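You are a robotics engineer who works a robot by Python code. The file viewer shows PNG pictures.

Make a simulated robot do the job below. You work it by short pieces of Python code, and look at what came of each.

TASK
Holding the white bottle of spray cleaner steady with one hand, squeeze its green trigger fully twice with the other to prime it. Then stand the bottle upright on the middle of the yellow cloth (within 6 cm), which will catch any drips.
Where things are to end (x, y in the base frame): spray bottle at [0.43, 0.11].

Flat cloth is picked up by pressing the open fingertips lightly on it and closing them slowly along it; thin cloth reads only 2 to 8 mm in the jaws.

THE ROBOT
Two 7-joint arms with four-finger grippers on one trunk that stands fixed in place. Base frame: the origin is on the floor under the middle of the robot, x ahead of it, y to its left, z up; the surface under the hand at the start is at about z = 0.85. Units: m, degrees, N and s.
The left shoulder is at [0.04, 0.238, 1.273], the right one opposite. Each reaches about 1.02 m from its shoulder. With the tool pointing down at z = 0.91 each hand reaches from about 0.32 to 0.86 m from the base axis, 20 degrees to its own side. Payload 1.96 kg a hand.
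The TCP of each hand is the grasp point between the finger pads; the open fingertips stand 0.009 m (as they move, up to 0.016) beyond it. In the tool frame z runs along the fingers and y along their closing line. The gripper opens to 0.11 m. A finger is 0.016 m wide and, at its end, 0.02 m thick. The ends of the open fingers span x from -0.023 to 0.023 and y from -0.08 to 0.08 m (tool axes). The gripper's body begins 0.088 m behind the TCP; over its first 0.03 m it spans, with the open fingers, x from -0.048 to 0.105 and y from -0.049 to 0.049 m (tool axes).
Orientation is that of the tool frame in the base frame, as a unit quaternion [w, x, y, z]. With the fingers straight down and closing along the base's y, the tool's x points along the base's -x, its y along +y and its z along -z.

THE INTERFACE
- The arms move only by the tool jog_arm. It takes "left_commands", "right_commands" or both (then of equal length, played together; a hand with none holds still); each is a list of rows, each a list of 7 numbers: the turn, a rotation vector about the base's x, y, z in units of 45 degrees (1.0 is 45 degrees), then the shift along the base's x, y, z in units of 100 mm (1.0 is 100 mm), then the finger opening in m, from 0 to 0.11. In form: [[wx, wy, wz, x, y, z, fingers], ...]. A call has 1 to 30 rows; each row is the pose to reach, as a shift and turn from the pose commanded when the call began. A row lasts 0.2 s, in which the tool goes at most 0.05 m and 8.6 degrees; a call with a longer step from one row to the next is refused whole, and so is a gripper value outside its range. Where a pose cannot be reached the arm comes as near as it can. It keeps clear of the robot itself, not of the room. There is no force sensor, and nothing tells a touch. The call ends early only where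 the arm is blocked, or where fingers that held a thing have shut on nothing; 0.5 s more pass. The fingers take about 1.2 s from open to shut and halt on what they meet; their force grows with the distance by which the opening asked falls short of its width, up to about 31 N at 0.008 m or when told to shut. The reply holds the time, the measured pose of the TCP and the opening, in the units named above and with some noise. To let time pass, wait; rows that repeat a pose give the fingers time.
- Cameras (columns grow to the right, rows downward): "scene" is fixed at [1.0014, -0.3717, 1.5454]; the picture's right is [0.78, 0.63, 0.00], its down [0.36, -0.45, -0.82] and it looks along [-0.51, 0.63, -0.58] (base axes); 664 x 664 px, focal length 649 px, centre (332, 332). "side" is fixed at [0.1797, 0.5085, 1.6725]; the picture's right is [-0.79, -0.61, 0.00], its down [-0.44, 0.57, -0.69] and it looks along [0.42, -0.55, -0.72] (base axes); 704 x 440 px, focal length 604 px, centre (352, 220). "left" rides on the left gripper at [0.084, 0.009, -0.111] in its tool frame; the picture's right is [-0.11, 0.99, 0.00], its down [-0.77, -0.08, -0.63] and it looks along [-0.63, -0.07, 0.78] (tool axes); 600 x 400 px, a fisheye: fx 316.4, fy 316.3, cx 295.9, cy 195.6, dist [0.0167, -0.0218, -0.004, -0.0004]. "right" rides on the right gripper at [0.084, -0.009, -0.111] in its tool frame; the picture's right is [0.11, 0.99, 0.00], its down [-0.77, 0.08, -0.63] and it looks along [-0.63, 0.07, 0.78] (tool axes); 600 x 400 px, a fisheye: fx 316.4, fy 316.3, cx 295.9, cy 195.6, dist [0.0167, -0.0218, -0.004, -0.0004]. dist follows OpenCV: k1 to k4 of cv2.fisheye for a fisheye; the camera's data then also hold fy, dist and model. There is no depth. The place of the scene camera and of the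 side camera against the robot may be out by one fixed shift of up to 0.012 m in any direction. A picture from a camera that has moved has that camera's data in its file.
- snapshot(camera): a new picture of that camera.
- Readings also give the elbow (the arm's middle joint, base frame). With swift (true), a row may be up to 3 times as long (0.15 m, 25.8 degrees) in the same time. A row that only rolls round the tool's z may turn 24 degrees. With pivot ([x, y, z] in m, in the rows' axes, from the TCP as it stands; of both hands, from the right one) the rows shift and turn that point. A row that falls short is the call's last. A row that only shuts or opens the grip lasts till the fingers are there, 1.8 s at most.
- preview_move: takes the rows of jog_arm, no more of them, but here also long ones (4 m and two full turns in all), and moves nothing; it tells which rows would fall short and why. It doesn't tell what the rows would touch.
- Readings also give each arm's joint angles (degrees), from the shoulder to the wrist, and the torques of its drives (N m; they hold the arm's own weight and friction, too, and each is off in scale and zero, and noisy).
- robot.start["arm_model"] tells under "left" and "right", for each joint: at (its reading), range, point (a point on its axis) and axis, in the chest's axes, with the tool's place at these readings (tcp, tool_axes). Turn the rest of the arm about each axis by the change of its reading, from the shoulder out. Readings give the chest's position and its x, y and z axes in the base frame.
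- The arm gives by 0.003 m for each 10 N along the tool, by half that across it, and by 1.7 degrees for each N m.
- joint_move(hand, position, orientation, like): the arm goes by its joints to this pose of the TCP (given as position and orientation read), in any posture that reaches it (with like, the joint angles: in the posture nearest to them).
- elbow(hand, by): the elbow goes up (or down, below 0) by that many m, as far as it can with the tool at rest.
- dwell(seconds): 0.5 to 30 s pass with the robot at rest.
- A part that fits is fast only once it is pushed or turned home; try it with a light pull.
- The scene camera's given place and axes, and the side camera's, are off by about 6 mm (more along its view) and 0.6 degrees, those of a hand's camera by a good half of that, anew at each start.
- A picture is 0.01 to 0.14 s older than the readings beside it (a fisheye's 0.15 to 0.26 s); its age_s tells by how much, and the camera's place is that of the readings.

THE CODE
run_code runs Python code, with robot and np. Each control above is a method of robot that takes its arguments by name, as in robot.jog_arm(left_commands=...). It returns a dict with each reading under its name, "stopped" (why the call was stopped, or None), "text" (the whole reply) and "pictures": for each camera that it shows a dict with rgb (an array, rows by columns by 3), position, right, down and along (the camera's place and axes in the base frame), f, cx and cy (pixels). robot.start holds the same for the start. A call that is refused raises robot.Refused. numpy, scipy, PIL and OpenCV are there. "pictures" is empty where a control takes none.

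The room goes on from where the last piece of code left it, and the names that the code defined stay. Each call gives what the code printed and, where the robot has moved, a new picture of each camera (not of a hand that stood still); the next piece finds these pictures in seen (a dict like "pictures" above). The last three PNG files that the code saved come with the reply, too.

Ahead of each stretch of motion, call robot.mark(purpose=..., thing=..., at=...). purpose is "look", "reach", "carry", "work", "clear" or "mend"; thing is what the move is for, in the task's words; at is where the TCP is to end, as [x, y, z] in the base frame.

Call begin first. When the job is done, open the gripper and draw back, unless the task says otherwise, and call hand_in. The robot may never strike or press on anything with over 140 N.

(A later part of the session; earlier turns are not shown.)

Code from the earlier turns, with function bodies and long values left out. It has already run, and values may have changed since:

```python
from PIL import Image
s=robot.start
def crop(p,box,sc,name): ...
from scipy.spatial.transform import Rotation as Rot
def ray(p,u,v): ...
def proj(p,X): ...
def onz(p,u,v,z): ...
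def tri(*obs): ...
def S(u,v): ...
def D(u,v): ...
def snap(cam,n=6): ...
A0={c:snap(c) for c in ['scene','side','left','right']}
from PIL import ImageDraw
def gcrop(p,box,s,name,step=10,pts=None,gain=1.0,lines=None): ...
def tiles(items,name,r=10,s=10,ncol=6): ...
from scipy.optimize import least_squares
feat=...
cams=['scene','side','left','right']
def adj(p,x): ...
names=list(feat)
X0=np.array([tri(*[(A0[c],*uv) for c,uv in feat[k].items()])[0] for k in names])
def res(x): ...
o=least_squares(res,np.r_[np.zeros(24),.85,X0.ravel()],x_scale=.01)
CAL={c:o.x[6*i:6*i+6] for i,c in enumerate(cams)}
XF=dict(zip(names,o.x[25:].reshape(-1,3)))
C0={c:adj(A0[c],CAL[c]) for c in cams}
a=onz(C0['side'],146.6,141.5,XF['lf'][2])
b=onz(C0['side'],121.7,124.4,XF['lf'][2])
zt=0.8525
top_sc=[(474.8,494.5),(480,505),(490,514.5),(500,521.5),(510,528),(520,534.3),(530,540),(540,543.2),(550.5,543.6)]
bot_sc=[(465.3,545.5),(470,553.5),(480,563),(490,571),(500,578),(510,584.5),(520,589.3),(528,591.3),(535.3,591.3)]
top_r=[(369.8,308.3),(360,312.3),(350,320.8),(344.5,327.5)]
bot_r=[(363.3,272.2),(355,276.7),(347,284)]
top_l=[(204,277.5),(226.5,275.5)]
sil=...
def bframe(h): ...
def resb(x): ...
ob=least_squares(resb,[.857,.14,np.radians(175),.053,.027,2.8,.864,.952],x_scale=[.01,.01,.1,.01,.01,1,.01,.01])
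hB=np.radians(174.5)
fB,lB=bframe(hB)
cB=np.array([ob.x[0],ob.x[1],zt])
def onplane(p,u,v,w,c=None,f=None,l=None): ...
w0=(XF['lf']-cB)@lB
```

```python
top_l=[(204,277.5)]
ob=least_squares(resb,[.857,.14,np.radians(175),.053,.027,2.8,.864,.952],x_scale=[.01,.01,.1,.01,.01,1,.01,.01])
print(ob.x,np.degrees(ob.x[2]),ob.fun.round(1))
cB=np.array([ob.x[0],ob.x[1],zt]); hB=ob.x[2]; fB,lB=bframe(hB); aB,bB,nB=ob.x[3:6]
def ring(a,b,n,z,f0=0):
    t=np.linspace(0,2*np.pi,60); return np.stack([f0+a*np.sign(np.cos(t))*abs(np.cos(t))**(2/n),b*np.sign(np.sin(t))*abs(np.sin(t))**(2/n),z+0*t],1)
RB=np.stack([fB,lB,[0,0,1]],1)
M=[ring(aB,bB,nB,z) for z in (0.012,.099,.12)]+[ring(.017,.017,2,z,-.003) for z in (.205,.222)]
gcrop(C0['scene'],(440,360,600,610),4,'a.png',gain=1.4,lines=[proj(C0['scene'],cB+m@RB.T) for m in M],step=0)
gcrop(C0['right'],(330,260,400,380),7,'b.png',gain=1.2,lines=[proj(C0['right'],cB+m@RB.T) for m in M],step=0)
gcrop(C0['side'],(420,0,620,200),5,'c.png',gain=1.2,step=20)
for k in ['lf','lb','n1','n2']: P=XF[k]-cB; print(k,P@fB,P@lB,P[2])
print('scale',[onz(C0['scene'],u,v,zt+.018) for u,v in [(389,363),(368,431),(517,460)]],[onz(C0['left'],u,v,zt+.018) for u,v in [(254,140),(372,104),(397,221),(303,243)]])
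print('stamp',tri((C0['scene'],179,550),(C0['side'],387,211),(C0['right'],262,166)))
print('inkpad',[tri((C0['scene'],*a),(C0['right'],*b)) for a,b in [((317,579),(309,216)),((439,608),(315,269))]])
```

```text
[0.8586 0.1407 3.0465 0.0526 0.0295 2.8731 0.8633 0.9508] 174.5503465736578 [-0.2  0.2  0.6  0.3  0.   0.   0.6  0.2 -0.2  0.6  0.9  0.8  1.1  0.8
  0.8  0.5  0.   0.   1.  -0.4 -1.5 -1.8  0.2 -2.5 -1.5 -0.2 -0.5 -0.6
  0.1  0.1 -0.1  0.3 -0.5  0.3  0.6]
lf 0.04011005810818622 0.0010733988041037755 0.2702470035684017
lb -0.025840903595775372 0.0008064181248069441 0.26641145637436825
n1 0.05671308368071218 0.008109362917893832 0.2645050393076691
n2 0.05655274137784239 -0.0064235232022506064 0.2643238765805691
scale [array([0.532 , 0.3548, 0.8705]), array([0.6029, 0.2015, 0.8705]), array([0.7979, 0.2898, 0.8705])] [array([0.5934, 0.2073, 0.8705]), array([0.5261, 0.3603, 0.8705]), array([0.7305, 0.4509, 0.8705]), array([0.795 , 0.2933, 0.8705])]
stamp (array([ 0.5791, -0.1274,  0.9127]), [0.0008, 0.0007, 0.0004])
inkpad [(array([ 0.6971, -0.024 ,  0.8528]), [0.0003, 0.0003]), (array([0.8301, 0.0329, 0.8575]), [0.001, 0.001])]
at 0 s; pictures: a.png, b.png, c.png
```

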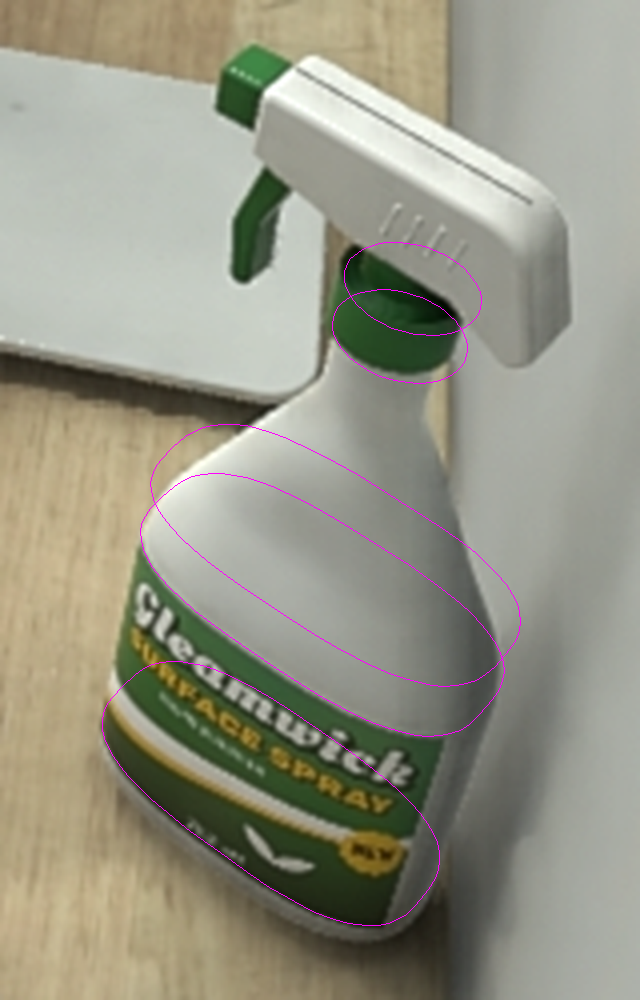

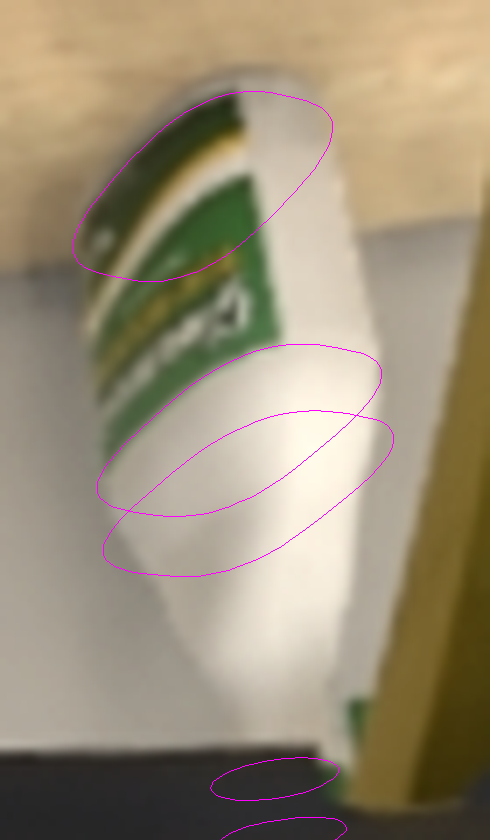

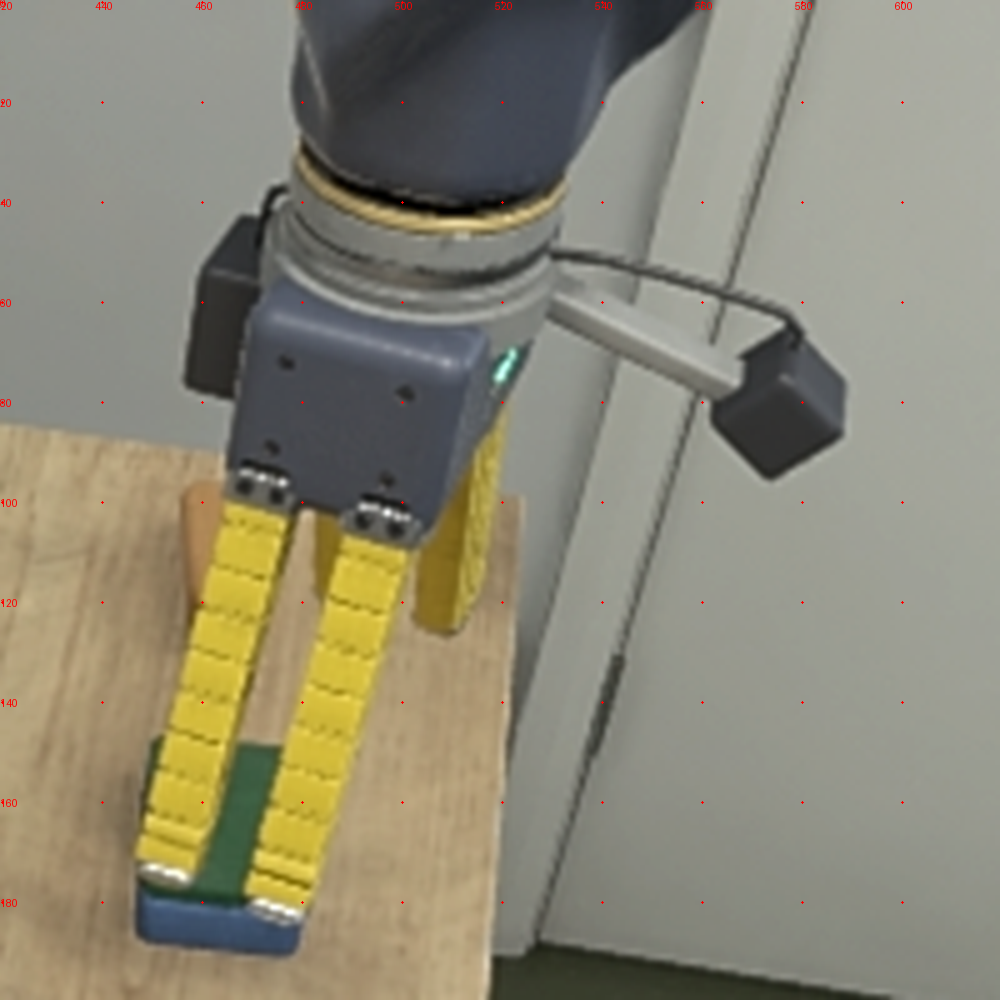

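```python
from scipy.spatial.transform import Slerp
def Rq(q): return Rot.from_quat([q[1],q[2],q[3],q[0]])
def Rhp(psi,th):
    p,t=np.radians([psi,th]); z=np.array([np.cos(p)*np.cos(t),np.sin(p)*np.cos(t),-np.sin(t)]); y=np.array([-np.sin(p),np.cos(p),0])
    return Rot.from_matrix(np.stack([np.cross(y,z),y,z],1))
AM=s['arm_model']; CH=np.array([0,0,1.2738])
cmd={h:[np.array(s[h+'_position']),Rq(s[h+'_orientation']),0.11] for h in ('left','right')}
def fk(h,q):
    m=AM[h]; R=np.eye(3); t=np.zeros(3); pts=[]
    for i in range(7):
        p=np.array(m['point'][i]); a=np.array(m['axis'][i]); pts.append(R@p+t+CH)
        Ri=Rot.from_rotvec(a/np.linalg.norm(a)*np.radians(q[i]-m['at'][i])).as_matrix()
        t=R@(p-Ri@p)+t; R=R@Ri
    return R@np.array(m['tcp'])+t+CH, Rot.from_matrix(R@np.array(m['tool_axes']).T), np.array(pts)
def ik(h,p,R,q0):
    lo,hi=np.array(AM[h]['range']).T
    def r(q):
        a,B,_=fk(h,q); return np.r_[(a-p)*1000,(B*R.inv()).as_rotvec()*300,(q-q0)*0.02]
    o=least_squares(r,np.clip(q0,lo+.01,hi-.01),bounds=(lo,hi)); return o.x,np.linalg.norm(o.fun[:6])
def rows(h,poses):
    p0,R0,_=cmd[h]
    return [[*map(float,np.degrees((R*R0.inv()).as_rotvec())/45),*map(float,(p-p0)*10),float(g)] for p,R,g in poses]
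def ease(n):
    t=np.arange(1,n+1)/n; return 0.25*t+0.75*(3*t**2-2*t**3)
def bez(P,t):
    P=[np.array(p,float) for p in P]
    while len(P)>1: P=[(1-t)*a+t*b for a,b in zip(P[:-1],P[1:])]
    return P[0]
def seg(a,b,n,via=()):
    sl=Slerp([0,1],Rot.concatenate([a[1],b[1]]))
    return [[bez([a[0],*via,b[0]],t),sl(min(t,1.)),a[2]+(b[2]-a[2])*t] for t in ease(n)]
def show(r):
    print('t',r['time'],'stopped',r['stopped'])
    for h in ('left','right'): print(h,r[h+'_position'],r[h+'_orientation'],r[h+'_grip_width'],r[h+'_joint angles'],r[h+'_joint torques'],r[h+'_elbow'])
def go(left=None,right=None):
    kw={}
    if left: kw['left_commands']=rows('left',left)
    if right: kw['right_commands']=rows('right',right)
    r=robot.jog_arm(**kw)
    if left: cmd['left']=list(left[-1])
    if right: cmd['right']=list(right[-1])
    show(r)
    if r['stopped']: print(r['text'])
    return r
def prev(left=None,right=None):
    kw={}
    if left: kw['left_commands']=rows('left',left)
    if right: kw['right_commands']=rows('right',right)
    print(robot.preview_move(**kw)['text'])
TH=22; psi0=np.degrees(hB)-180
G=[cB+0.004*fB+[0,0,0.075],Rhp(psi0,TH),0.086]
PRE=[G[0]+0.09*fB+[0,0,.025],G[1],0.086]
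def Lpose(c,psi,dz,g=0): return [np.array([c[0],c[1],zt+.075+dz])+0.004*bframe(np.radians(psi+180))[0],Rhp(psi,TH),g]
SQ=Lpose((.54,.11),-45,.04); PL=Lpose((.43,.11),-70,.003)
OUT=[PL[0]+.11*bframe(np.radians(110))[0]+[0,0,.045],PL[1],.1]
prev(left=[PRE,G,SQ,PL,OUT])
q=np.array(s['left_joint angles']); a=cmd['left']
for b in [PRE,G,SQ,PL,OUT]:
    for p,R,g in seg(a,b,8): q,e=ik('left',p,R,q)
    a=b; print(q.round(0),round(e,2),fk('left',q)[2][[3,5]].round(3).tolist())
RS=[np.array([.54,.11,zt+.04+.196]),Rhp(45,0),.085]; RP=[RS[0]-.08*RS[1].apply([0,0,1]),RS[1],.085]
prev(right=[RP,RS])
q=np.array(s['right_joint angles']); a=cmd['right']
for b in [RP,RS]:
    for p,R,g in seg(a,b,8): q,e=ik('right',p,R,q)
    a=b; print(q.round(0),round(e,2),fk('right',q)[2][[3,5]].round(3).tolist())
# gripper's shape from the side picture (right hand)
pR,RR,_=cmd['right']
def ontool(p,u,v,ax,val):
    o_,d=ray(p,u,v); o_=RR.inv().apply(o_-pR); d=RR.inv().apply(d); return o_+d*(val-o_[ax])/d[ax]
for nm,u,v,y in [('cam low',573.5,95.5,0.003),('cam out',588.5,86,0.003),('box low',456,77,.015),('box top',459.5,53,.015)]: print(nm,ontool(C0['side'],u,v,1,y))
for nm,u,v,x in [('tip in',161,126,.023),('tip out',120,131,.023),('base in',193,338,.03),('base out',87,352,.03),('tip in',438,153,.023),('base in',427,345,.03)]: print(nm,ontool(C0['right'],u,v,0,x))
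gcrop(C0['scene'],(240,80,380,260),5,'a.png',gain=1.4,step=0)
```

```text
left hand would fall short: row 1, 2, 3, 4, 5 (row 1: joint 5 at its end (1 is at the shoulder); short by 0.123 m and 23.0 degrees; another posture of the arm reaches the last pose)
[ 106.   11. -147.   91. -164.   53.  -68.] 90.37 [[0.469, 0.305, 1.367], [0.608, 0.127, 1.107]]
[  96.    7. -147.   69. -164.   41.  -66.] 64.94 [[0.482, 0.277, 1.296], [0.684, 0.129, 1.058]]
[  23.   45.  -43.  128. -161.   47. -172.] 0.0 [[0.189, 0.535, 0.98], [0.388, 0.262, 1.053]]
[  52.   62.  -91.  128. -138.    8. -172.] 0.0 [[0.226, 0.613, 1.125], [0.356, 0.312, 1.016]]
[  93.   75. -137.  132. -143.  -12. -155.] 0.0 [[0.175, 0.661, 1.257], [0.319, 0.416, 1.061]]
right hand would fall short: row 1, 2 (row 1: joint 4 at its end (1 is at the shoulder); short by 0.117 m and 59.0 degrees; another posture of the arm reaches the last pose)
[  23.   27.  -43.  131. -164.   38. -172.] 64.09 [[0.223, -0.418, 0.911], [0.373, -0.156, 1.079]]
[  31.   19.  -47.  120. -164.   36. -172.] 64.46 [[0.279, -0.362, 0.921], [0.432, -0.096, 1.079]]
cam low [ 0.0972  0.003  -0.1118]
cam out [ 0.11   0.003 -0.129]
box low [-0.0454  0.015  -0.102 ]
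box top [-0.0454  0.015  -0.136 ]
tip in [ 0.023  -0.0609  0.002 ]
tip out [ 0.023  -0.0781 -0.0035]
base in [ 0.03   -0.0236 -0.0875]
base out [ 0.03   -0.0431 -0.0947]
tip in [0.023  0.0581 0.001 ]
base in [ 0.03    0.0203 -0.0876]
at 0 s; pictures: scene, side, a.png
```

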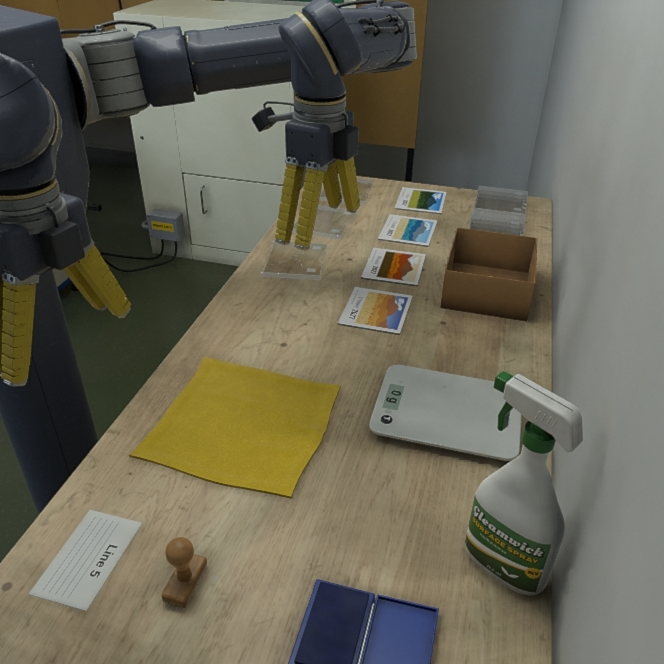

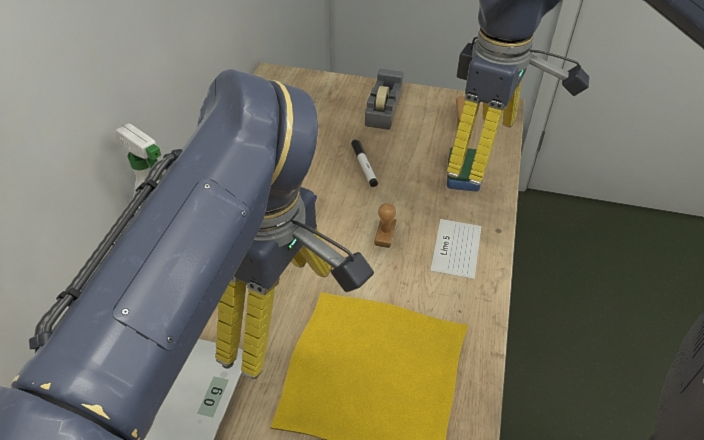

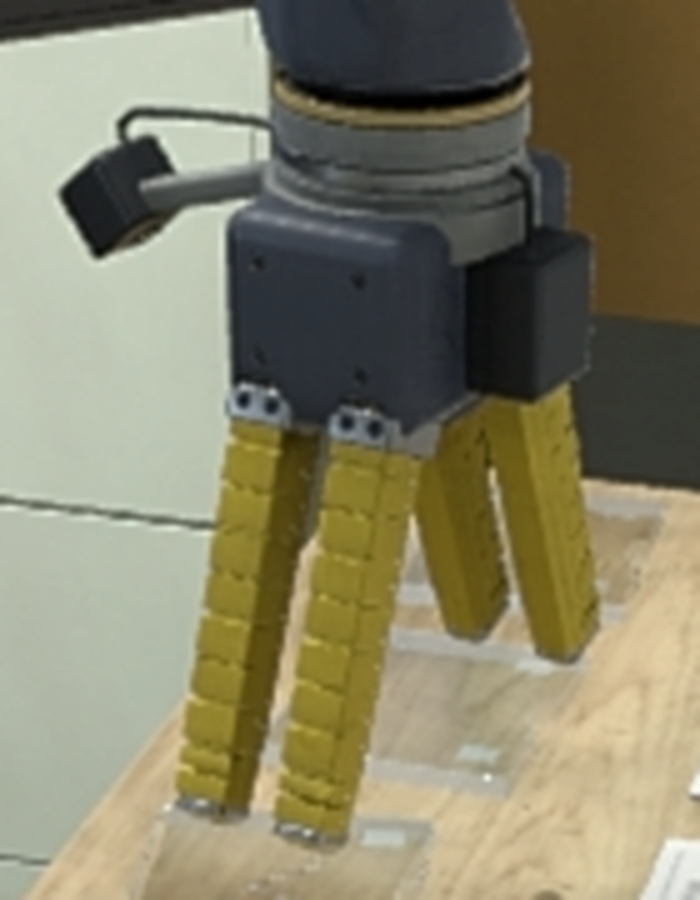

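```python
def ik_free(h,p,R,q0,ez):
    def r(q):
        a,B,P=fk(h,q); return np.r_[(a-p)*1000,(B*R.inv()).as_rotvec()*300,(P[3,2]-ez)*300]
    o=least_squares(r,q0,method='lm',max_nfev=400); return (o.x+180)%360-180,np.linalg.norm(o.fun)
def arm4(h,w,ez):
    def r(q):
        P=fk(h,[*q,0,0,0])[2]; return np.r_[(P[5]-w),(P[3,2]-ez)]*1000
    o=least_squares(r,[60,35,-70,110],method='lm'); return o.x,np.linalg.norm(o.fun)
def wrist(h,q4,R):
    out=[]
    for g in [(0,60,0),(180,60,180),(0,-60,0),(180,-60,180),(90,60,0),(-90,-60,0),(0,60,180),(0,-60,180)]:
        o=least_squares(lambda w:(fk(h,[*q4,*w])[1]*R.inv()).as_rotvec()*100,np.array(g,float),method='lm')
        w=(o.x+180)%360-180
        if o.cost<1e-3 and not any(abs(w[1]-v[1])<.5 for v in out): out.append(w)
        if len(out)==2: break
    return sorted(out,key=lambda w:-w[1])
def fam(h,P,ezs=(1.0,1.1,1.2,1.3,1.4)):
    w=P[0]-0.228*P[1].apply([0,0,1])
    for ez in ezs:
        q4,e=arm4(h,w,ez)
        if e<1: print('  ',ez,q4.round(0),[v.round(0).tolist() for v in wrist(h,q4,P[1])],fk(h,[*q4,0,0,0])[2][3].round(2))
for nm,P in [('PRE',PRE),('G',G),('mid',Lpose((.7,.13),-22,.05)),('SQ',SQ),('PL',PL),('OUT',OUT)]: print(nm); fam('left',P)
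for nm,P in [('RP',RP),('RS',RS)]: print(nm); fam('right',P)
```

```text
PRE
   1.0 [ 44.  29. -57.  98.] [[158.0, 67.0, -137.0], [15.0, -67.0, 80.0]] [0.33 0.43 1.  ]
   1.1 [ 63.  35. -86.  98.] [[158.0, 69.0, -113.0], [16.0, -68.0, 105.0]] [0.38 0.46 1.1 ]
   1.2 [  81.   32. -114.   98.] [[159.0, 70.0, -90.0], [17.0, -70.0, 128.0]] [0.43 0.45 1.2 ]
   1.3 [  97.   20. -142.   98.] [[160.0, 70.0, -63.0], [19.0, -70.0, 155.0]] [0.46 0.37 1.3 ]
G
   1.0 [ 47.  20. -52.  76.] [[164.0, 51.0, -139.0], [11.0, -51.0, 68.0]] [0.37 0.36 1.  ]
   1.1 [ 65.  26. -87.  76.] [[164.0, 52.0, -108.0], [12.0, -52.0, 100.0]] [0.41 0.4  1.1 ]
   1.2 [  82.   22. -119.   76.] [[165.0, 53.0, -79.0], [13.0, -53.0, 129.0]] [0.45 0.38 1.2 ]
   1.3 [  97.    5. -160.   76.] [[168.0, 53.0, -37.0], [15.0, -53.0, 171.0]] [0.48 0.26 1.3 ]
mid
   1.0 [ 40.  36. -53. 111.] [[174.0, 58.0, -149.0], [25.0, -58.0, 62.0]] [0.29 0.48 1.  ]
   1.1 [ 59.  43. -81. 111.] [[166.0, 55.0, -121.0], [16.0, -55.0, 89.0]] [0.34 0.51 1.1 ]
   1.2 [  80.   41. -110.  111.] [[158.0, 57.0, -95.0], [8.0, -57.0, 115.0]] [0.39 0.51 1.2 ]
   1.3 [  97.   32. -137.  111.] [[149.0, 62.0, -69.0], [2.0, -62.0, 144.0]] [0.43 0.45 1.3 ]
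   1.4 [ 111.    5. -170.  111.] [[140.0, 75.0, -32.0], [2.0, -75.0, -170.0]] [0.46 0.27 1.4 ]
SQ
   1.0 [ 27.  48. -49. 128.] [[-164.0, 44.0, -165.0], [38.0, -44.0, 38.0]] [0.2  0.55 1.  ]
   1.1 [ 51.  55. -82. 128.] [[173.0, 37.0, -127.0], [12.0, -37.0, 72.0]] [0.26 0.58 1.1 ]
   1.2 [  78.   52. -117.  128.] [[146.0, 42.0, -92.0], [-12.0, -42.0, 109.0]] [0.33 0.57 1.2 ]
   1.3 [  99.   39. -147.  128.] [[125.0, 57.0, -67.0], [-25.0, -57.0, 144.0]] [0.4 0.5 1.3]
PL
   1.0 [ 14.  52. -41. 128.] [[-113.0, 38.0, 139.0], [87.0, -38.0, -22.0]] [0.13 0.57 1.  ]
   1.1 [ 42.  61. -79. 128.] [[-120.0, 13.0, 166.0], [66.0, -13.0, -8.0]] [0.21 0.61 1.1 ]
   1.2 [  78.   57. -125.  128.] [[110.0, 15.0, -59.0], [-62.0, -15.0, 129.0]] [0.29 0.6  1.2 ]
   1.3 [  99.   38. -160.  128.] [[90.0, 48.0, -48.0], [-65.0, -48.0, 158.0]] [0.39 0.5  1.3 ]
OUT
   1.0 [-10.  52.  -4. 132.] [[-99.0, 58.0, 117.0], [112.0, -58.0, -32.0]] [0.03 0.59 1.  ]
   1.1 [ -2.  69. -24. 132.] [[-83.0, 34.0, 118.0], [115.0, -34.0, -45.0]] [0.06 0.65 1.1 ]
   1.2 [ 48.  79. -85. 132.] [[-42.0, 13.0, 90.0], [145.0, -13.0, -84.0]] [0.13 0.67 1.2 ]
   1.3 [ 108.   68. -158.  132.] [[58.0, 22.0, -12.0], [-111.0, -22.0, 179.0]] [0.22 0.64 1.3 ]
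RP
   1.0 [ 45.  31. -76. 137.] [[143.0, 61.0, -130.0], [-4.0, -61.0, 83.0]] [ 0.32 -0.44  1.  ]
   1.1 [ 64.  32. -99. 137.] [[129.0, 72.0, -111.0], [-11.0, -72.0, 109.0]] [ 0.39 -0.45  1.1 ]
   1.2 [  82.   27. -119.  137.] [[120.0, 86.0, -98.0], [-11.0, -86.0, 132.0]] [ 0.44 -0.41  1.2 ]
   1.3 [  97.   16. -138.  137.] [[112.0, 103.0, -87.0], [-4.0, -103.0, 157.0]] [ 0.47 -0.34  1.3 ]
   1.4 [ 111.   -8. -160.  137.] [[102.0, 131.0, -74.0], [18.0, -131.0, -159.0]] [ 0.46 -0.17  1.4 ]
RS
   1.0 [ 48.  23. -74. 125.] [[147.0, 57.0, -129.0], [-2.0, -57.0, 81.0]] [ 0.36 -0.38  1.  ]
   1.1 [ 66.  25. -95. 125.] [[136.0, 66.0, -109.0], [-8.0, -66.0, 107.0]] [ 0.42 -0.39  1.1 ]
   1.2 [  82.   21. -114.  125.] [[128.0, 77.0, -93.0], [-9.0, -77.0, 130.0]] [ 0.46 -0.37  1.2 ]
   1.3 [  96.   12. -132.  125.] [[122.0, 91.0, -80.0], [-4.0, -91.0, 154.0]] [ 0.48 -0.31  1.3 ]
   1.4 [ 110.   -6. -151.  125.] [[119.0, 110.0, -63.0], [9.0, -110.0, -172.0]] [ 0.46 -0.18  1.4 ]
at 0 s; pictures: none, as the robot has not moved
```

```python
FO=0.010; GZ=0.073
G=[cB+FO*fB+[0,0,GZ],Rhp(psi0,TH),0.088]
PRE=[G[0]+0.14*fB+[0,0,.055],G[1],0.11]
def Lpose(c,psi,dz,g=0): return [np.array([c[0],c[1],zt+GZ+dz])+FO*bframe(np.radians(psi+180))[0],Rhp(psi,TH),g]
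def post(h,P,ez,br=1):
    q4,e=arm4(h,P[0]-0.228*P[1].apply([0,0,1]),ez); return np.r_[q4,wrist(h,q4,P[1])[br]]
HP=np.array([[.023,.08,.009],[-.023,.08,.009],[.023,-.08,.009],[-.023,-.08,.009],[.11,0,-.129]])
qP=post('left',PRE,1.15); print(qP)
q0=np.array(s['left_joint angles'])
for t in np.linspace(0,1,11):
    p,R,P=fk('left',q0+(qP-q0)*t); W=p+R.apply(HP); print(round(t,1),p.round(3),R.apply([0,0,1]).round(2),'minz',W[:,2].min().round(3),'maxx',W[:,0].max().round(3),'wall',(0.897-W@[.913,.407,0]).min().round(3),P[5].round(2))
for psi in (-50,-60):
    PL=Lpose((.43,.11),psi,.003); print('PL',psi); fam('left',PL,(1.05,1.1,1.15,1.2))
    OUT=[PL[0]+.12*bframe(np.radians(180+psi))[0]+[0,0,.02],PL[1],.1]; print('OUT'); fam('left',OUT,(1.05,1.1,1.15,1.2))
```

```text
[ 70.8709  38.7166 -97.2331 110.7628  20.2375 -79.1488 116.7624]
0.0 [0.462 0.255 1.146] [ 0. -0. -1.] minz 1.137 maxx 0.5 wall 0.33 [0.46 0.26 1.37]
0.1 [0.463 0.193 1.126] [-0.06 -0.24 -0.97] minz 1.098 maxx 0.519 wall 0.37 [0.48 0.25 1.35]
0.2 [0.46  0.127 1.122] [-0.12 -0.49 -0.86] minz 1.084 maxx 0.533 wall 0.375 [0.49 0.24 1.32]
0.3 [0.464 0.067 1.134] [-0.14 -0.72 -0.68] minz 1.105 maxx 0.545 wall 0.378 [0.5  0.23 1.29]
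0.4 [0.483 0.021 1.156] [-0.09 -0.89 -0.45] minz 1.109 maxx 0.566 wall 0.378 [0.5  0.22 1.26]
0.5 [ 0.523 -0.006  1.175] [ 0.06 -0.97 -0.23] minz 1.1 maxx 0.597 wall 0.308 [0.51 0.22 1.23]
0.6 [ 0.578 -0.01   1.178] [ 0.29 -0.95 -0.08] minz 1.094 maxx 0.644 wall 0.251 [0.51 0.21 1.2 ]
0.7 [0.636 0.008 1.156] [ 0.55 -0.84 -0.03] minz 1.073 maxx 0.683 wall 0.231 [0.51 0.2  1.16]
0.8 [0.685 0.046 1.11 ] [ 0.77 -0.64 -0.09] minz 1.039 maxx 0.742 wall 0.18 [0.51 0.19 1.13]
0.9 [0.711 0.097 1.047] [ 0.9  -0.38 -0.22] minz 0.974 maxx 0.755 wall 0.142 [0.51 0.18 1.1 ]
1.0 [0.709 0.155 0.981] [ 0.92 -0.09 -0.37] minz 0.927 maxx 0.734 wall 0.132 [0.5  0.18 1.07]
PL -50
   1.05 [ 27.  59. -69. 137.] [[169.0, 35.0, -137.0], [6.0, -35.0, 60.0]] [0.17 0.6  1.05]
   1.1 [ 46.  60. -93. 137.] [[149.0, 38.0, -115.0], [-11.0, -38.0, 84.0]] [0.22 0.61 1.1 ]
   1.15 [  65.   58. -117.  137.] [[133.0, 45.0, -98.0], [-23.0, -45.0, 105.0]] [0.27 0.6  1.15]
   1.2 [  80.   51. -137.  137.] [[120.0, 55.0, -86.0], [-30.0, -55.0, 124.0]] [0.33 0.57 1.2 ]
OUT
   1.05 [-26.  59. -11. 144.] [[-141.0, 27.0, 169.0], [52.0, -27.0, 3.0]] [-0.03  0.61  1.05]
   1.1 [-19.  69. -25. 144.] [[-169.0, 19.0, -157.0], [21.0, -19.0, 33.0]] [0.01 0.65 1.1 ]
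   1.15 [  4.  77. -54. 144.] [[149.0, 21.0, -113.0], [-21.0, -21.0, 77.0]] [0.07 0.66 1.15]
   1.2 [  60.   78. -118.  144.] [[119.0, 32.0, -87.0], [-44.0, -32.0, 109.0]] [0.14 0.66 1.2 ]
PL -60
   1.05 [ 24.  59. -61. 133.] [[-154.0, 24.0, -170.0], [38.0, -24.0, 22.0]] [0.16 0.6  1.05]
   1.1 [ 42.  62. -83. 133.] [[176.0, 20.0, -134.0], [6.0, -20.0, 56.0]] [0.2  0.61 1.1 ]
   1.15 [  62.   61. -108.  133.] [[143.0, 23.0, -99.0], [-25.0, -23.0, 93.0]] [0.25 0.61 1.15]
   1.2 [  79.   56. -130.  133.] [[122.0, 33.0, -78.0], [-42.0, -33.0, 119.0]] [0.3  0.59 1.2 ]
OUT
   1.05 [-21.  60.  -8. 136.] [[-104.0, 33.0, 132.0], [93.0, -33.0, -31.0]] [-0.01  0.62  1.05]
   1.1 [-17.  68. -19. 136.] [[-102.0, 20.0, 138.0], [88.0, -20.0, -31.0]] [0.02 0.65 1.1 ]
   1.15 [ -2.  77. -40. 136.] [[-108.0, 8.0, 152.0], [76.0, -8.0, -24.0]] [0.06 0.66 1.15]
   1.2 [ 45.  81. -93. 136.] [[105.0, 7.0, -59.0], [-71.0, -7.0, 124.0]] [0.11 0.67 1.2 ]
at 0 s; pictures: none, as the robot has not moved
```

```python
def qq(R): x,y,z,w=R.as_quat(); return [float(w),float(x),float(y),float(z)]
robot.mark(purpose='reach',thing='white bottle of spray cleaner',at=[float(v) for v in G[0]])
try:
    r=robot.joint_move(hand='left',position=[float(v) for v in PRE[0]],orientation=qq(PRE[1]),like=[float(v) for v in qP])
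    cmd['left']=list(PRE); show(r); print(r['text'])
except robot.Refused as e: print('refused',e)
```

```text
t 6.7 stopped None
left [0.709, 0.1554, 0.9807] [0.559, 0.038, 0.828, -0.026] 0.1102 [68.9, 38.8, -94.5, 110.8, 20.1, -79.3, 114.8] [26.73, 3.18, 10.59, 3.6, -1.02, -0.23, 0.2] [0.3779, 0.4912, 1.1387]
right [0.4289, -0.1237, 1.1407] [-0.001, -0.09, 0.996, 0.0] 0.1101 [96.1, 35.0, -80.7, 127.5, -118.9, 119.6, -137.4] [23.1, -0.35, 9.55, -1.39, -0.17, 0.13, 0.13] [0.4199, -0.4677, 1.3158]
time: 6.7
left_position: [0.709, 0.1554, 0.9807]
left_orientation: [0.559, 0.038, 0.828, -0.026]
left_grip_width: 0.1102
left_joint angles: [68.9, 38.8, -94.5, 110.8, 20.1, -79.3, 114.8]
left_joint torques: [26.73, 3.18, 10.59, 3.6, -1.02, -0.23, 0.2]
left_elbow: [0.3779, 0.4912, 1.1387]
right_position: [0.4289, -0.1237, 1.1407]
right_orientation: [-0.001, -0.09, 0.996, 0.0]
right_grip_width: 0.1101
right_joint angles: [96.1, 35.0, -80.7, 127.5, -118.9, 119.6, -137.4]
right_joint torques: [23.1, -0.35, 9.55, -1.39, -0.17, 0.13, 0.13]
right_elbow: [0.4199, -0.4677, 1.3158]
chest position: [-0.0004, -0.0, 1.2738]
chest axes: [[1.0, 0.0, 0.0], [0.0, 1.0, 0.0], [0.0, 0.0, 1.0]]
at 7 s; pictures: scene, left, side
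```

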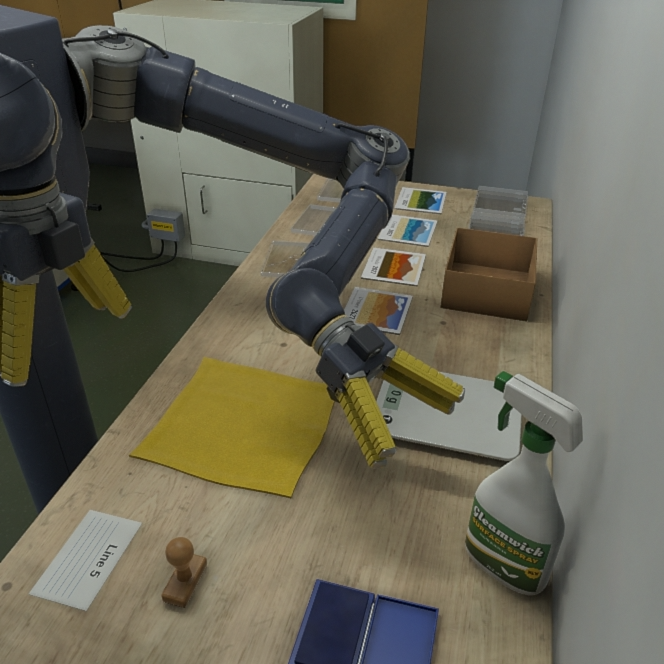

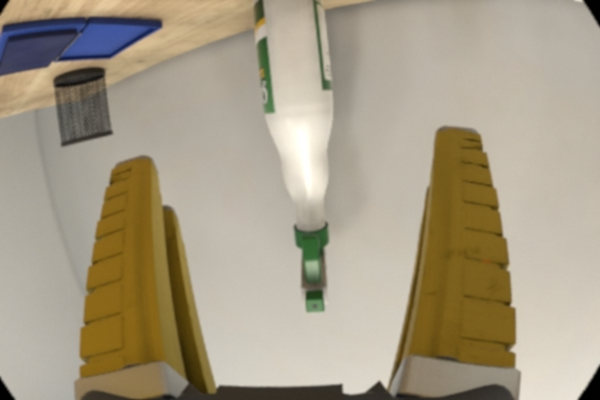

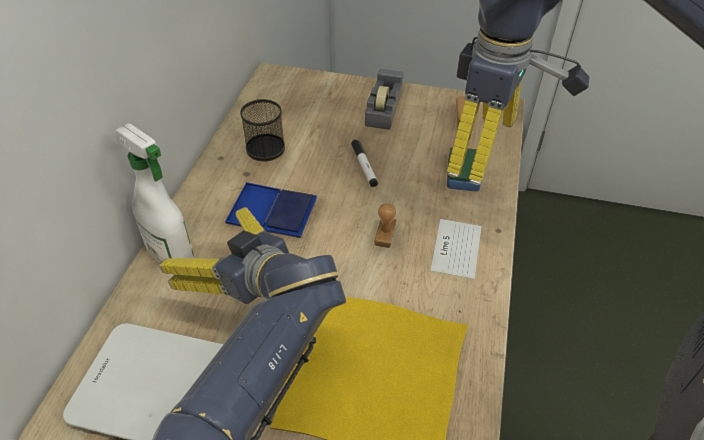

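```python
R0h={h:Rq(s[h+'_orientation']) for h in ('left','right')}
def cal(cam,p,r=None):
    if cam in('scene','side'): return adj(p,CAL[cam])
    D_=cmd[cam][1]*R0h[cam].inv(); x=CAL[cam]; return adj(p,np.r_[D_.apply(x[:3]),D_.apply(x[3:])])
C1={c:cal(c,snap(c,4)) for c in ['scene','side','left']}
trig=np.array([[.039,.241],[.045,.22],[.0425,.202],[.039,.2],[.0365,.205],[.0375,.223],[.0315,.239]])
head=np.array([[.041,.249],[.009,.2385],[-.017,.2377],[-.035,.228],[-.04,.23],[-.036,.258],[-.026,.2664],[.04,.2702],[.041,.249]])
def ext(pr,w): return [np.c_[pr[:,0],np.full(len(pr),s_*w),pr[:,1]] for s_ in (1,-1)]
M=[ring(aB,bB,nB,z) for z in (0.012,.099)]+[ring(.017,.017,2,z) for z in (.207,.225)]+ext(trig,.006)+ext(head,.013)
def over(p,c,R,box,s_,name,gain=1.2,extra=[],step=0): gcrop(p,box,s_,name,gain=gain,lines=[proj(p,c+m@R.T) for m in M]+[proj(p,e) for e in extra],step=step)
over(C1['left'],cB,RB,(230,0,370,330),3,'a.png',1)
over(C1['side'],cB,RB,(100,110,220,280),6,'b.png',1)
gcrop(C1['left'],(270,180,350,320),7,'c.png')
SQ=Lpose((.54,.11),-45,.04); PL=Lpose((.43,.11),-55,.003)
OUT=[PL[0]+.12*bframe(np.radians(125))[0]+[0,0,.02],PL[1],.1]
prev(left=[G,SQ,PL,OUT])
```

```text
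every row is in reach
at 7 s; pictures: scene, side, a.png, b.png, c.png
```

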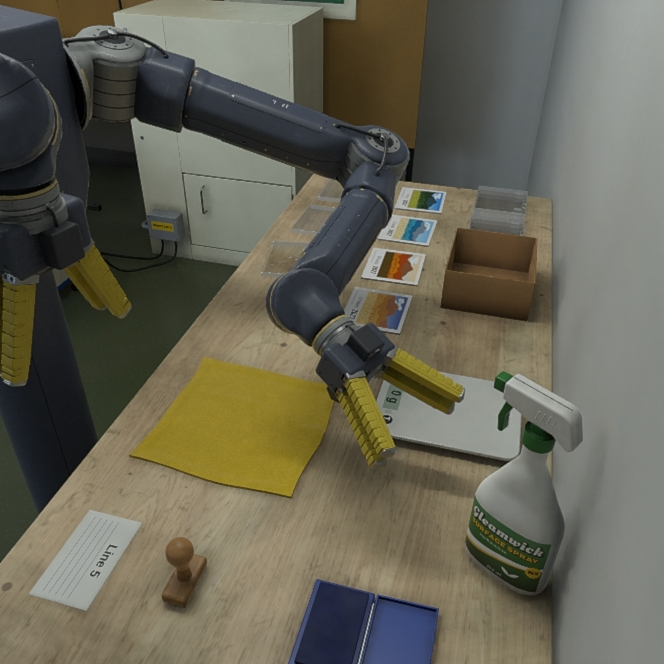

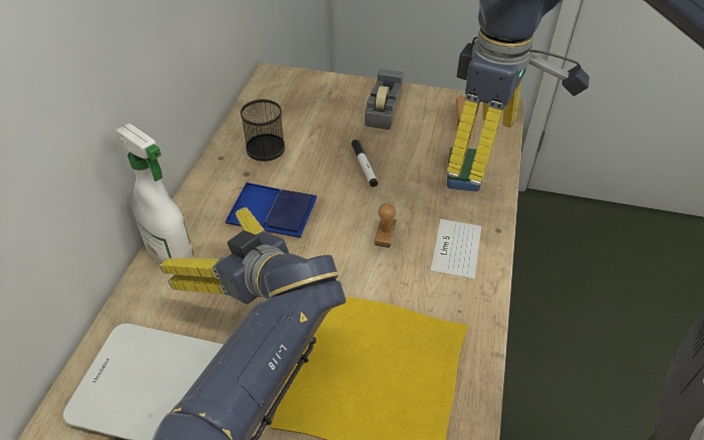

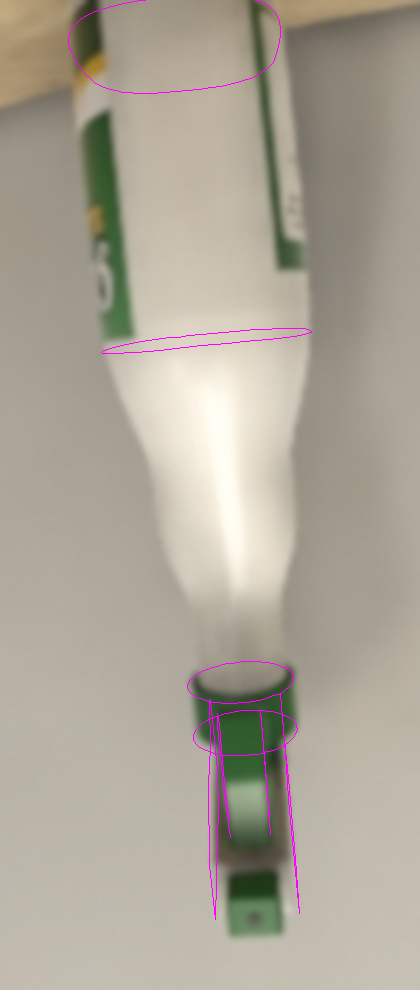

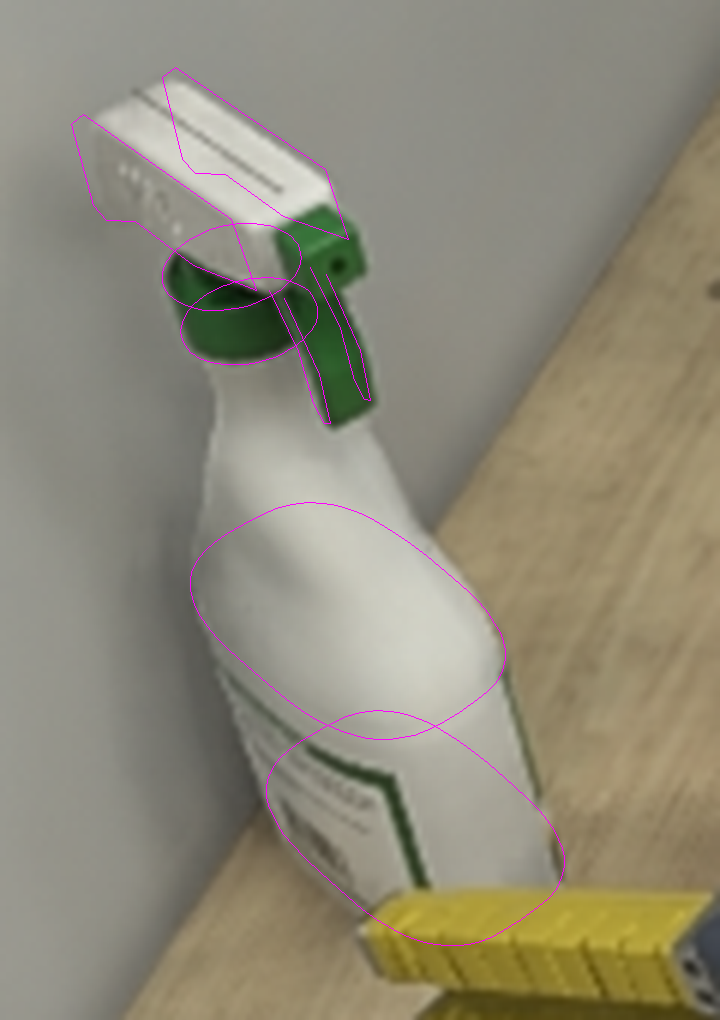

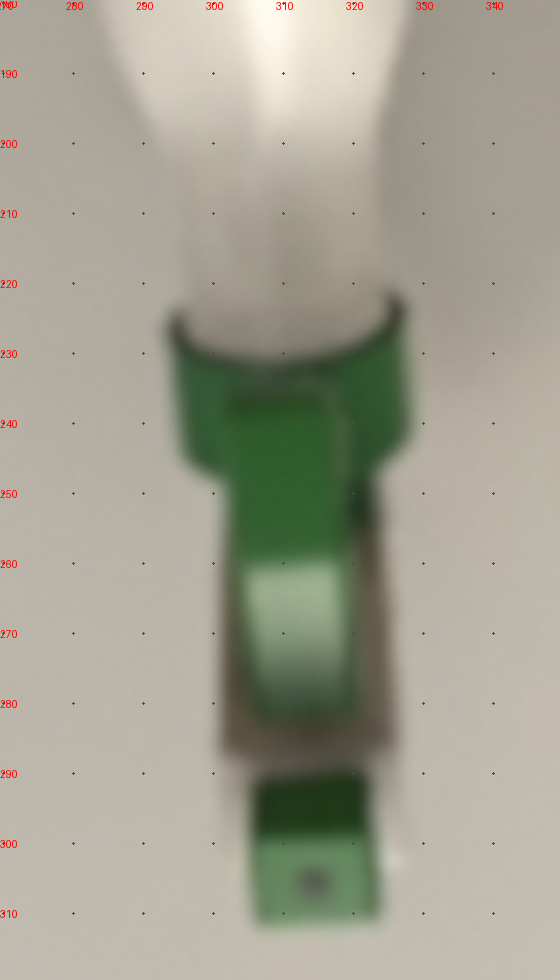

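```python
robot.mark(purpose='reach',thing='white bottle of spray cleaner',at=[float(v) for v in G[0]])
path=seg(cmd['left'],G,9)
for i,P in enumerate(path): P[2]=max(0.088,0.11-0.0055*(i+1))
path+=[[G[0],G[1],0.04]]
r=go(left=path)
```

```text
t 10.0 stopped None
left [0.8474, 0.1415, 0.9264] [0.559, 0.037, 0.828, -0.026] 0.0533 [70.0, 26.3, -96.5, 77.5, 12.4, -54.0, 109.4] [32.21, 1.39, 10.07, 1.87, -0.65, -0.01, 0.1] [0.4254, 0.4049, 1.1273]
right [0.4288, -0.1236, 1.1408] [-0.001, -0.09, 0.996, 0.0] 0.1101 [96.1, 35.0, -80.7, 127.5, -118.9, 119.6, -137.4] [22.81, -0.98, 9.43, -1.39, -0.1, 0.07, 0.16] [0.4199, -0.4677, 1.3158]
at 10 s; pictures: scene, left, side
```

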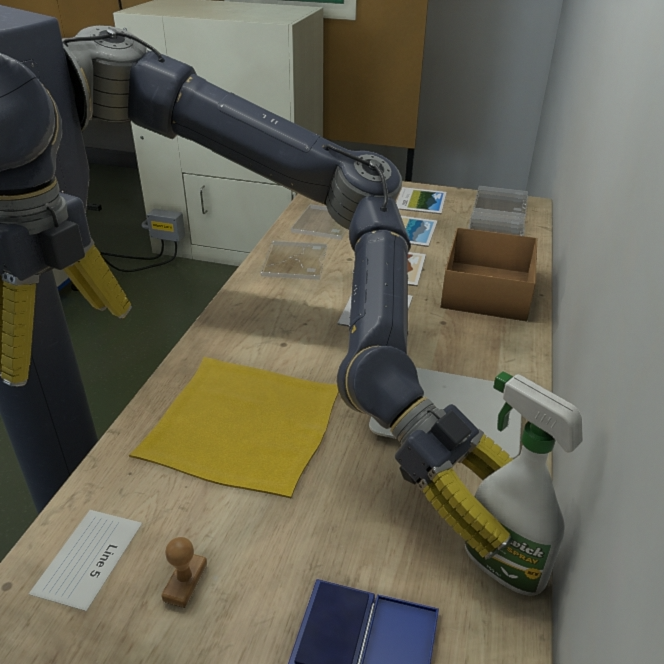

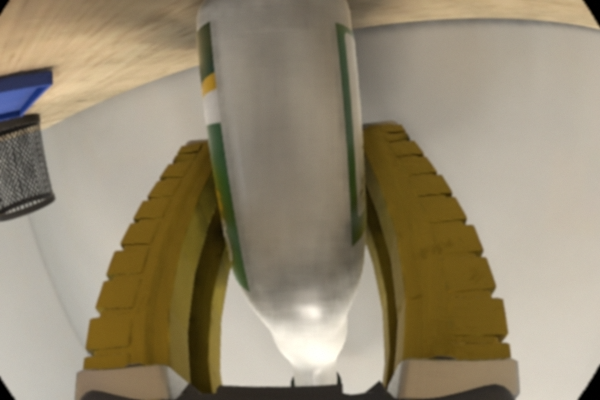

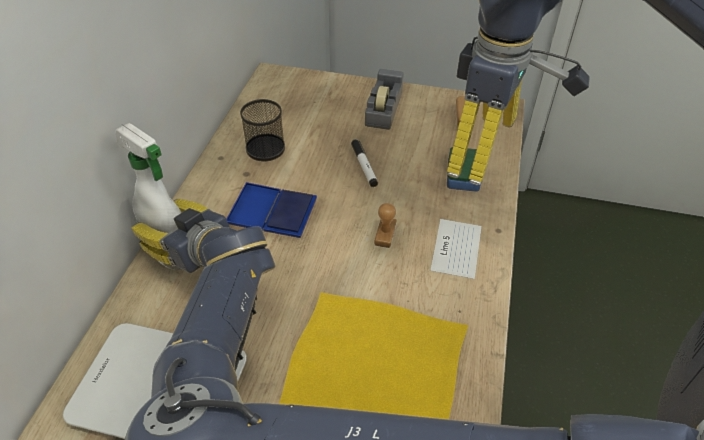

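```python
C2={c:cal(c,snap(c,4)) for c in ['scene','side','left']}
pL=np.array(r['left_position']); RL=Rq(r['left_orientation'])
B_in=(RL.inv().apply(cB-pL),RL.inv()*Rot.from_matrix(RB))
def bpose(p,R): return p+R.apply(B_in[0]),(R*B_in[1]).as_matrix()
over(C2['scene'],cB,RB,(440,360,600,610),4,'a.png',1.3)
SQ=Lpose((.53,.11),-28,.04,0.04)
cS,RS_=bpose(SQ[0],SQ[1])
# right tool in the bottle frame: x up, z toward -l (approach from the +l side)
Rt=np.array([[0,0,1],np.cross([0,-1,0],[0,0,1]),[0,-1,0]],float).T
def Rpose(f,l,z,g,c=None,R=None):
    c=cS if c is None else c; R=RS_ if R is None else R
    return [c+R@[f,l,z],Rot.from_matrix(R@Rt),g]
RP=Rpose(.014,.085,.198,.11); print(RP[0],RP[1].as_matrix())
fam('right',RP,(1.1,1.15,1.2,1.25,1.3))
qR=post('right',RP,1.2); q0=np.array(r['right_joint angles'])
for t in np.linspace(0,1,11):
    p,R,P=fk('right',q0+(qR-q0)*t); W=p+R.apply(HP); print(round(t,1),p.round(3),R.apply([0,0,1]).round(2),'minz',W[:,2].min().round(3),P[5].round(2))
print(fk('left',r['left_joint angles'])[2][3:])
fam('left',SQ,(1.05,1.1,1.15))
print(proj(C2['side'],cS+[0,0,.21]),proj(C2['scene'],cS+[0,0,.21]))
```

```text
[0.4786 0.0411 1.0895] [[ 0.      0.8807  0.4736]
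 [-0.0019 -0.4736  0.8807]
 [ 1.     -0.0009  0.0017]]
   1.1 [ 61.  41. -90. 133.] [[143.0, 34.0, 80.0], [-19.0, -34.0, -83.0]] [ 0.35 -0.5   1.1 ]
   1.15 [  71.   40. -103.  133.] [[131.0, 41.0, 93.0], [-28.0, -41.0, -66.0]] [ 0.38 -0.5   1.15]
   1.2 [  81.   38. -115.  133.] [[121.0, 48.0, 102.0], [-34.0, -49.0, -52.0]] [ 0.4  -0.49  1.2 ]
   1.25 [  89.   34. -126.  133.] [[113.0, 58.0, 109.0], [-36.0, -58.0, -40.0]] [ 0.42 -0.46  1.25]
   1.3 [  97.   28. -137.  133.] [[107.0, 68.0, 114.0], [-35.0, -68.0, -28.0]] [ 0.44 -0.42  1.3 ]
0.0 [ 0.429 -0.123  1.14 ] [ 0.  0. -1.] minz 1.131 [ 0.43 -0.12  1.37]
0.1 [ 0.416 -0.088  1.114] [-0.07  0.16 -0.99] minz 1.091 [ 0.43 -0.12  1.34]
0.2 [ 0.396 -0.05   1.096] [-0.16  0.32 -0.93] minz 1.058 [ 0.43 -0.12  1.31]
0.3 [ 0.375 -0.013  1.089] [-0.25  0.49 -0.83] minz 1.036 [ 0.43 -0.13  1.28]
0.4 [0.359 0.02  1.091] [-0.3   0.65 -0.69] minz 1.027 [ 0.43 -0.13  1.25]
0.5 [0.353 0.049 1.1  ] [-0.31  0.79 -0.53] minz 1.031 [ 0.42 -0.13  1.22]
0.6 [0.36  0.07  1.111] [-0.25  0.9  -0.35] minz 1.043 [ 0.42 -0.14  1.19]
0.7 [0.379 0.081 1.119] [-0.12  0.97 -0.2 ] minz 1.057 [ 0.41 -0.14  1.16]
0.8 [0.409 0.081 1.119] [ 0.05  1.   -0.08] minz 1.069 [ 0.4  -0.15  1.14]
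0.9 [0.444 0.067 1.109] [ 0.26  0.96 -0.02] minz 1.073 [ 0.38 -0.15  1.11]
1.0 [0.478 0.041 1.089] [0.47 0.88 0.  ] minz 1.066 [ 0.37 -0.16  1.09]
[[0.4252 0.4049 1.1296]
 [0.51   0.3406 1.0867]
 [0.6382 0.1599 1.0126]
 [0.689  0.1552 0.992 ]]
   1.05 [ 43.  49. -78. 136.] [[151.0, 69.0, -128.0], [9.0, -69.0, 90.0]] [0.26 0.55 1.05]
   1.1 [ 57.  50. -95. 136.] [[146.0, 72.0, -117.0], [6.0, -72.0, 103.0]] [0.3  0.55 1.1 ]
   1.15 [  69.   48. -111.  136.] [[141.0, 75.0, -106.0], [3.0, -75.0, 116.0]] [0.34 0.54 1.15]
[[317.1291 227.9922]] [[284.8757 307.9045]]
at 10 s; pictures: a.png
```

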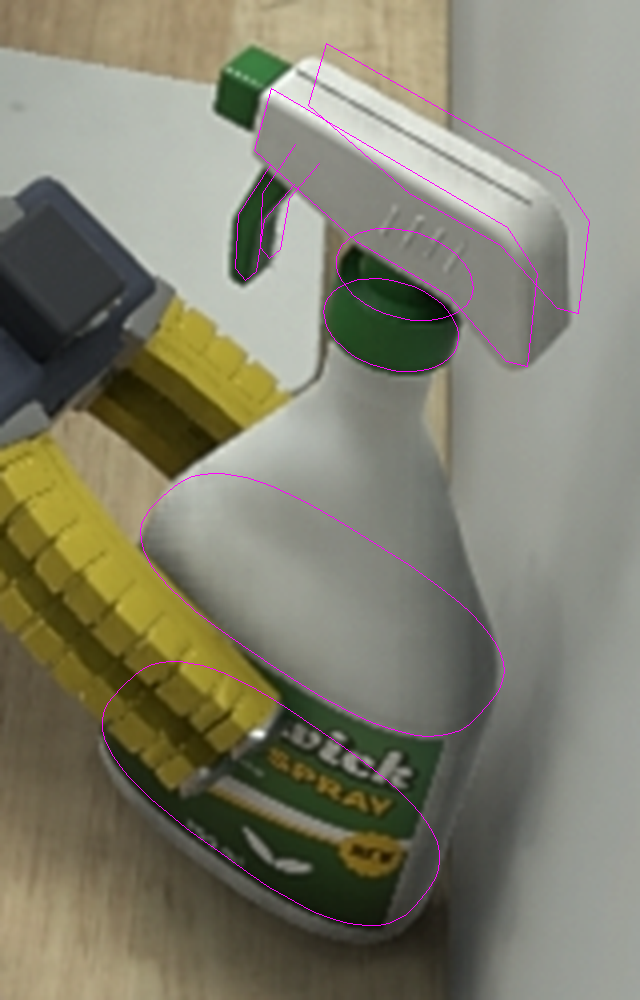

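```python
fl=lambda v:[float(x) for x in v]
robot.mark(purpose='reach',thing='green trigger',at=fl(RP[0]))
r=robot.joint_move(hand='right',position=fl(RP[0]),orientation=qq(RP[1]),like=fl(qR))
cmd['right']=list(RP); show(r)
a=cmd['left']
pathL=seg(a,SQ,17,via=[a[0]+[-.005,0,.06],a[0]+[-.12,0.005,.05],SQ[0]+[.08,.025,0]])
pathR=[[RP[0],RP[1],max(0.08,0.11-0.005*(i+1))] for i in range(len(pathL))]
txt=robot.preview_move(left_commands=rows('left',pathL),right_commands=rows('right',pathR))['text']; print(txt)
if r['stopped'] is None and 'every row is in reach' in txt:
    robot.mark(purpose='carry',thing='white bottle of spray cleaner',at=fl(SQ[0]))
    r=go(left=pathL,right=pathR)
```

```text
t 15.0 stopped None
left [0.8476, 0.1414, 0.9265] [0.558, 0.037, 0.829, -0.025] 0.0532 [70.0, 26.3, -96.5, 77.5, 12.6, -53.9, 109.3] [31.39, 0.43, 9.97, 2.02, -0.71, 0.12, 0.12] [0.4254, 0.4049, 1.1273]
right [0.479, 0.0407, 1.09] [-0.363, 0.607, 0.362, 0.607] 0.1101 [78.4, 38.4, -111.7, 132.7, -32.6, -46.5, -55.4] [20.94, 0.97, 9.4, 4.93, -0.9, -0.66, 0.12] [0.3954, -0.49, 1.1869]
every row is in reach
t 18.9 stopped None
left [0.52, 0.1159, 0.9644] [0.542, 0.2, 0.805, -0.133] 0.0532 [62.9, 48.9, -102.7, 135.7, 4.2, -73.9, 109.4] [24.02, 4.52, 11.81, 8.04, -2.35, -0.58, 0.05] [0.3151, 0.5521, 1.1215]
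right [0.4793, 0.0403, 1.0899] [-0.364, 0.607, 0.363, 0.606] 0.081 [78.4, 38.5, -111.7, 132.7, -32.6, -46.3, -55.4] [21.22, 0.19, 8.62, 5.05, -0.95, -0.64, 0.14] [0.3966, -0.4901, 1.1861]
at 19 s; pictures: scene, right, left, side
```

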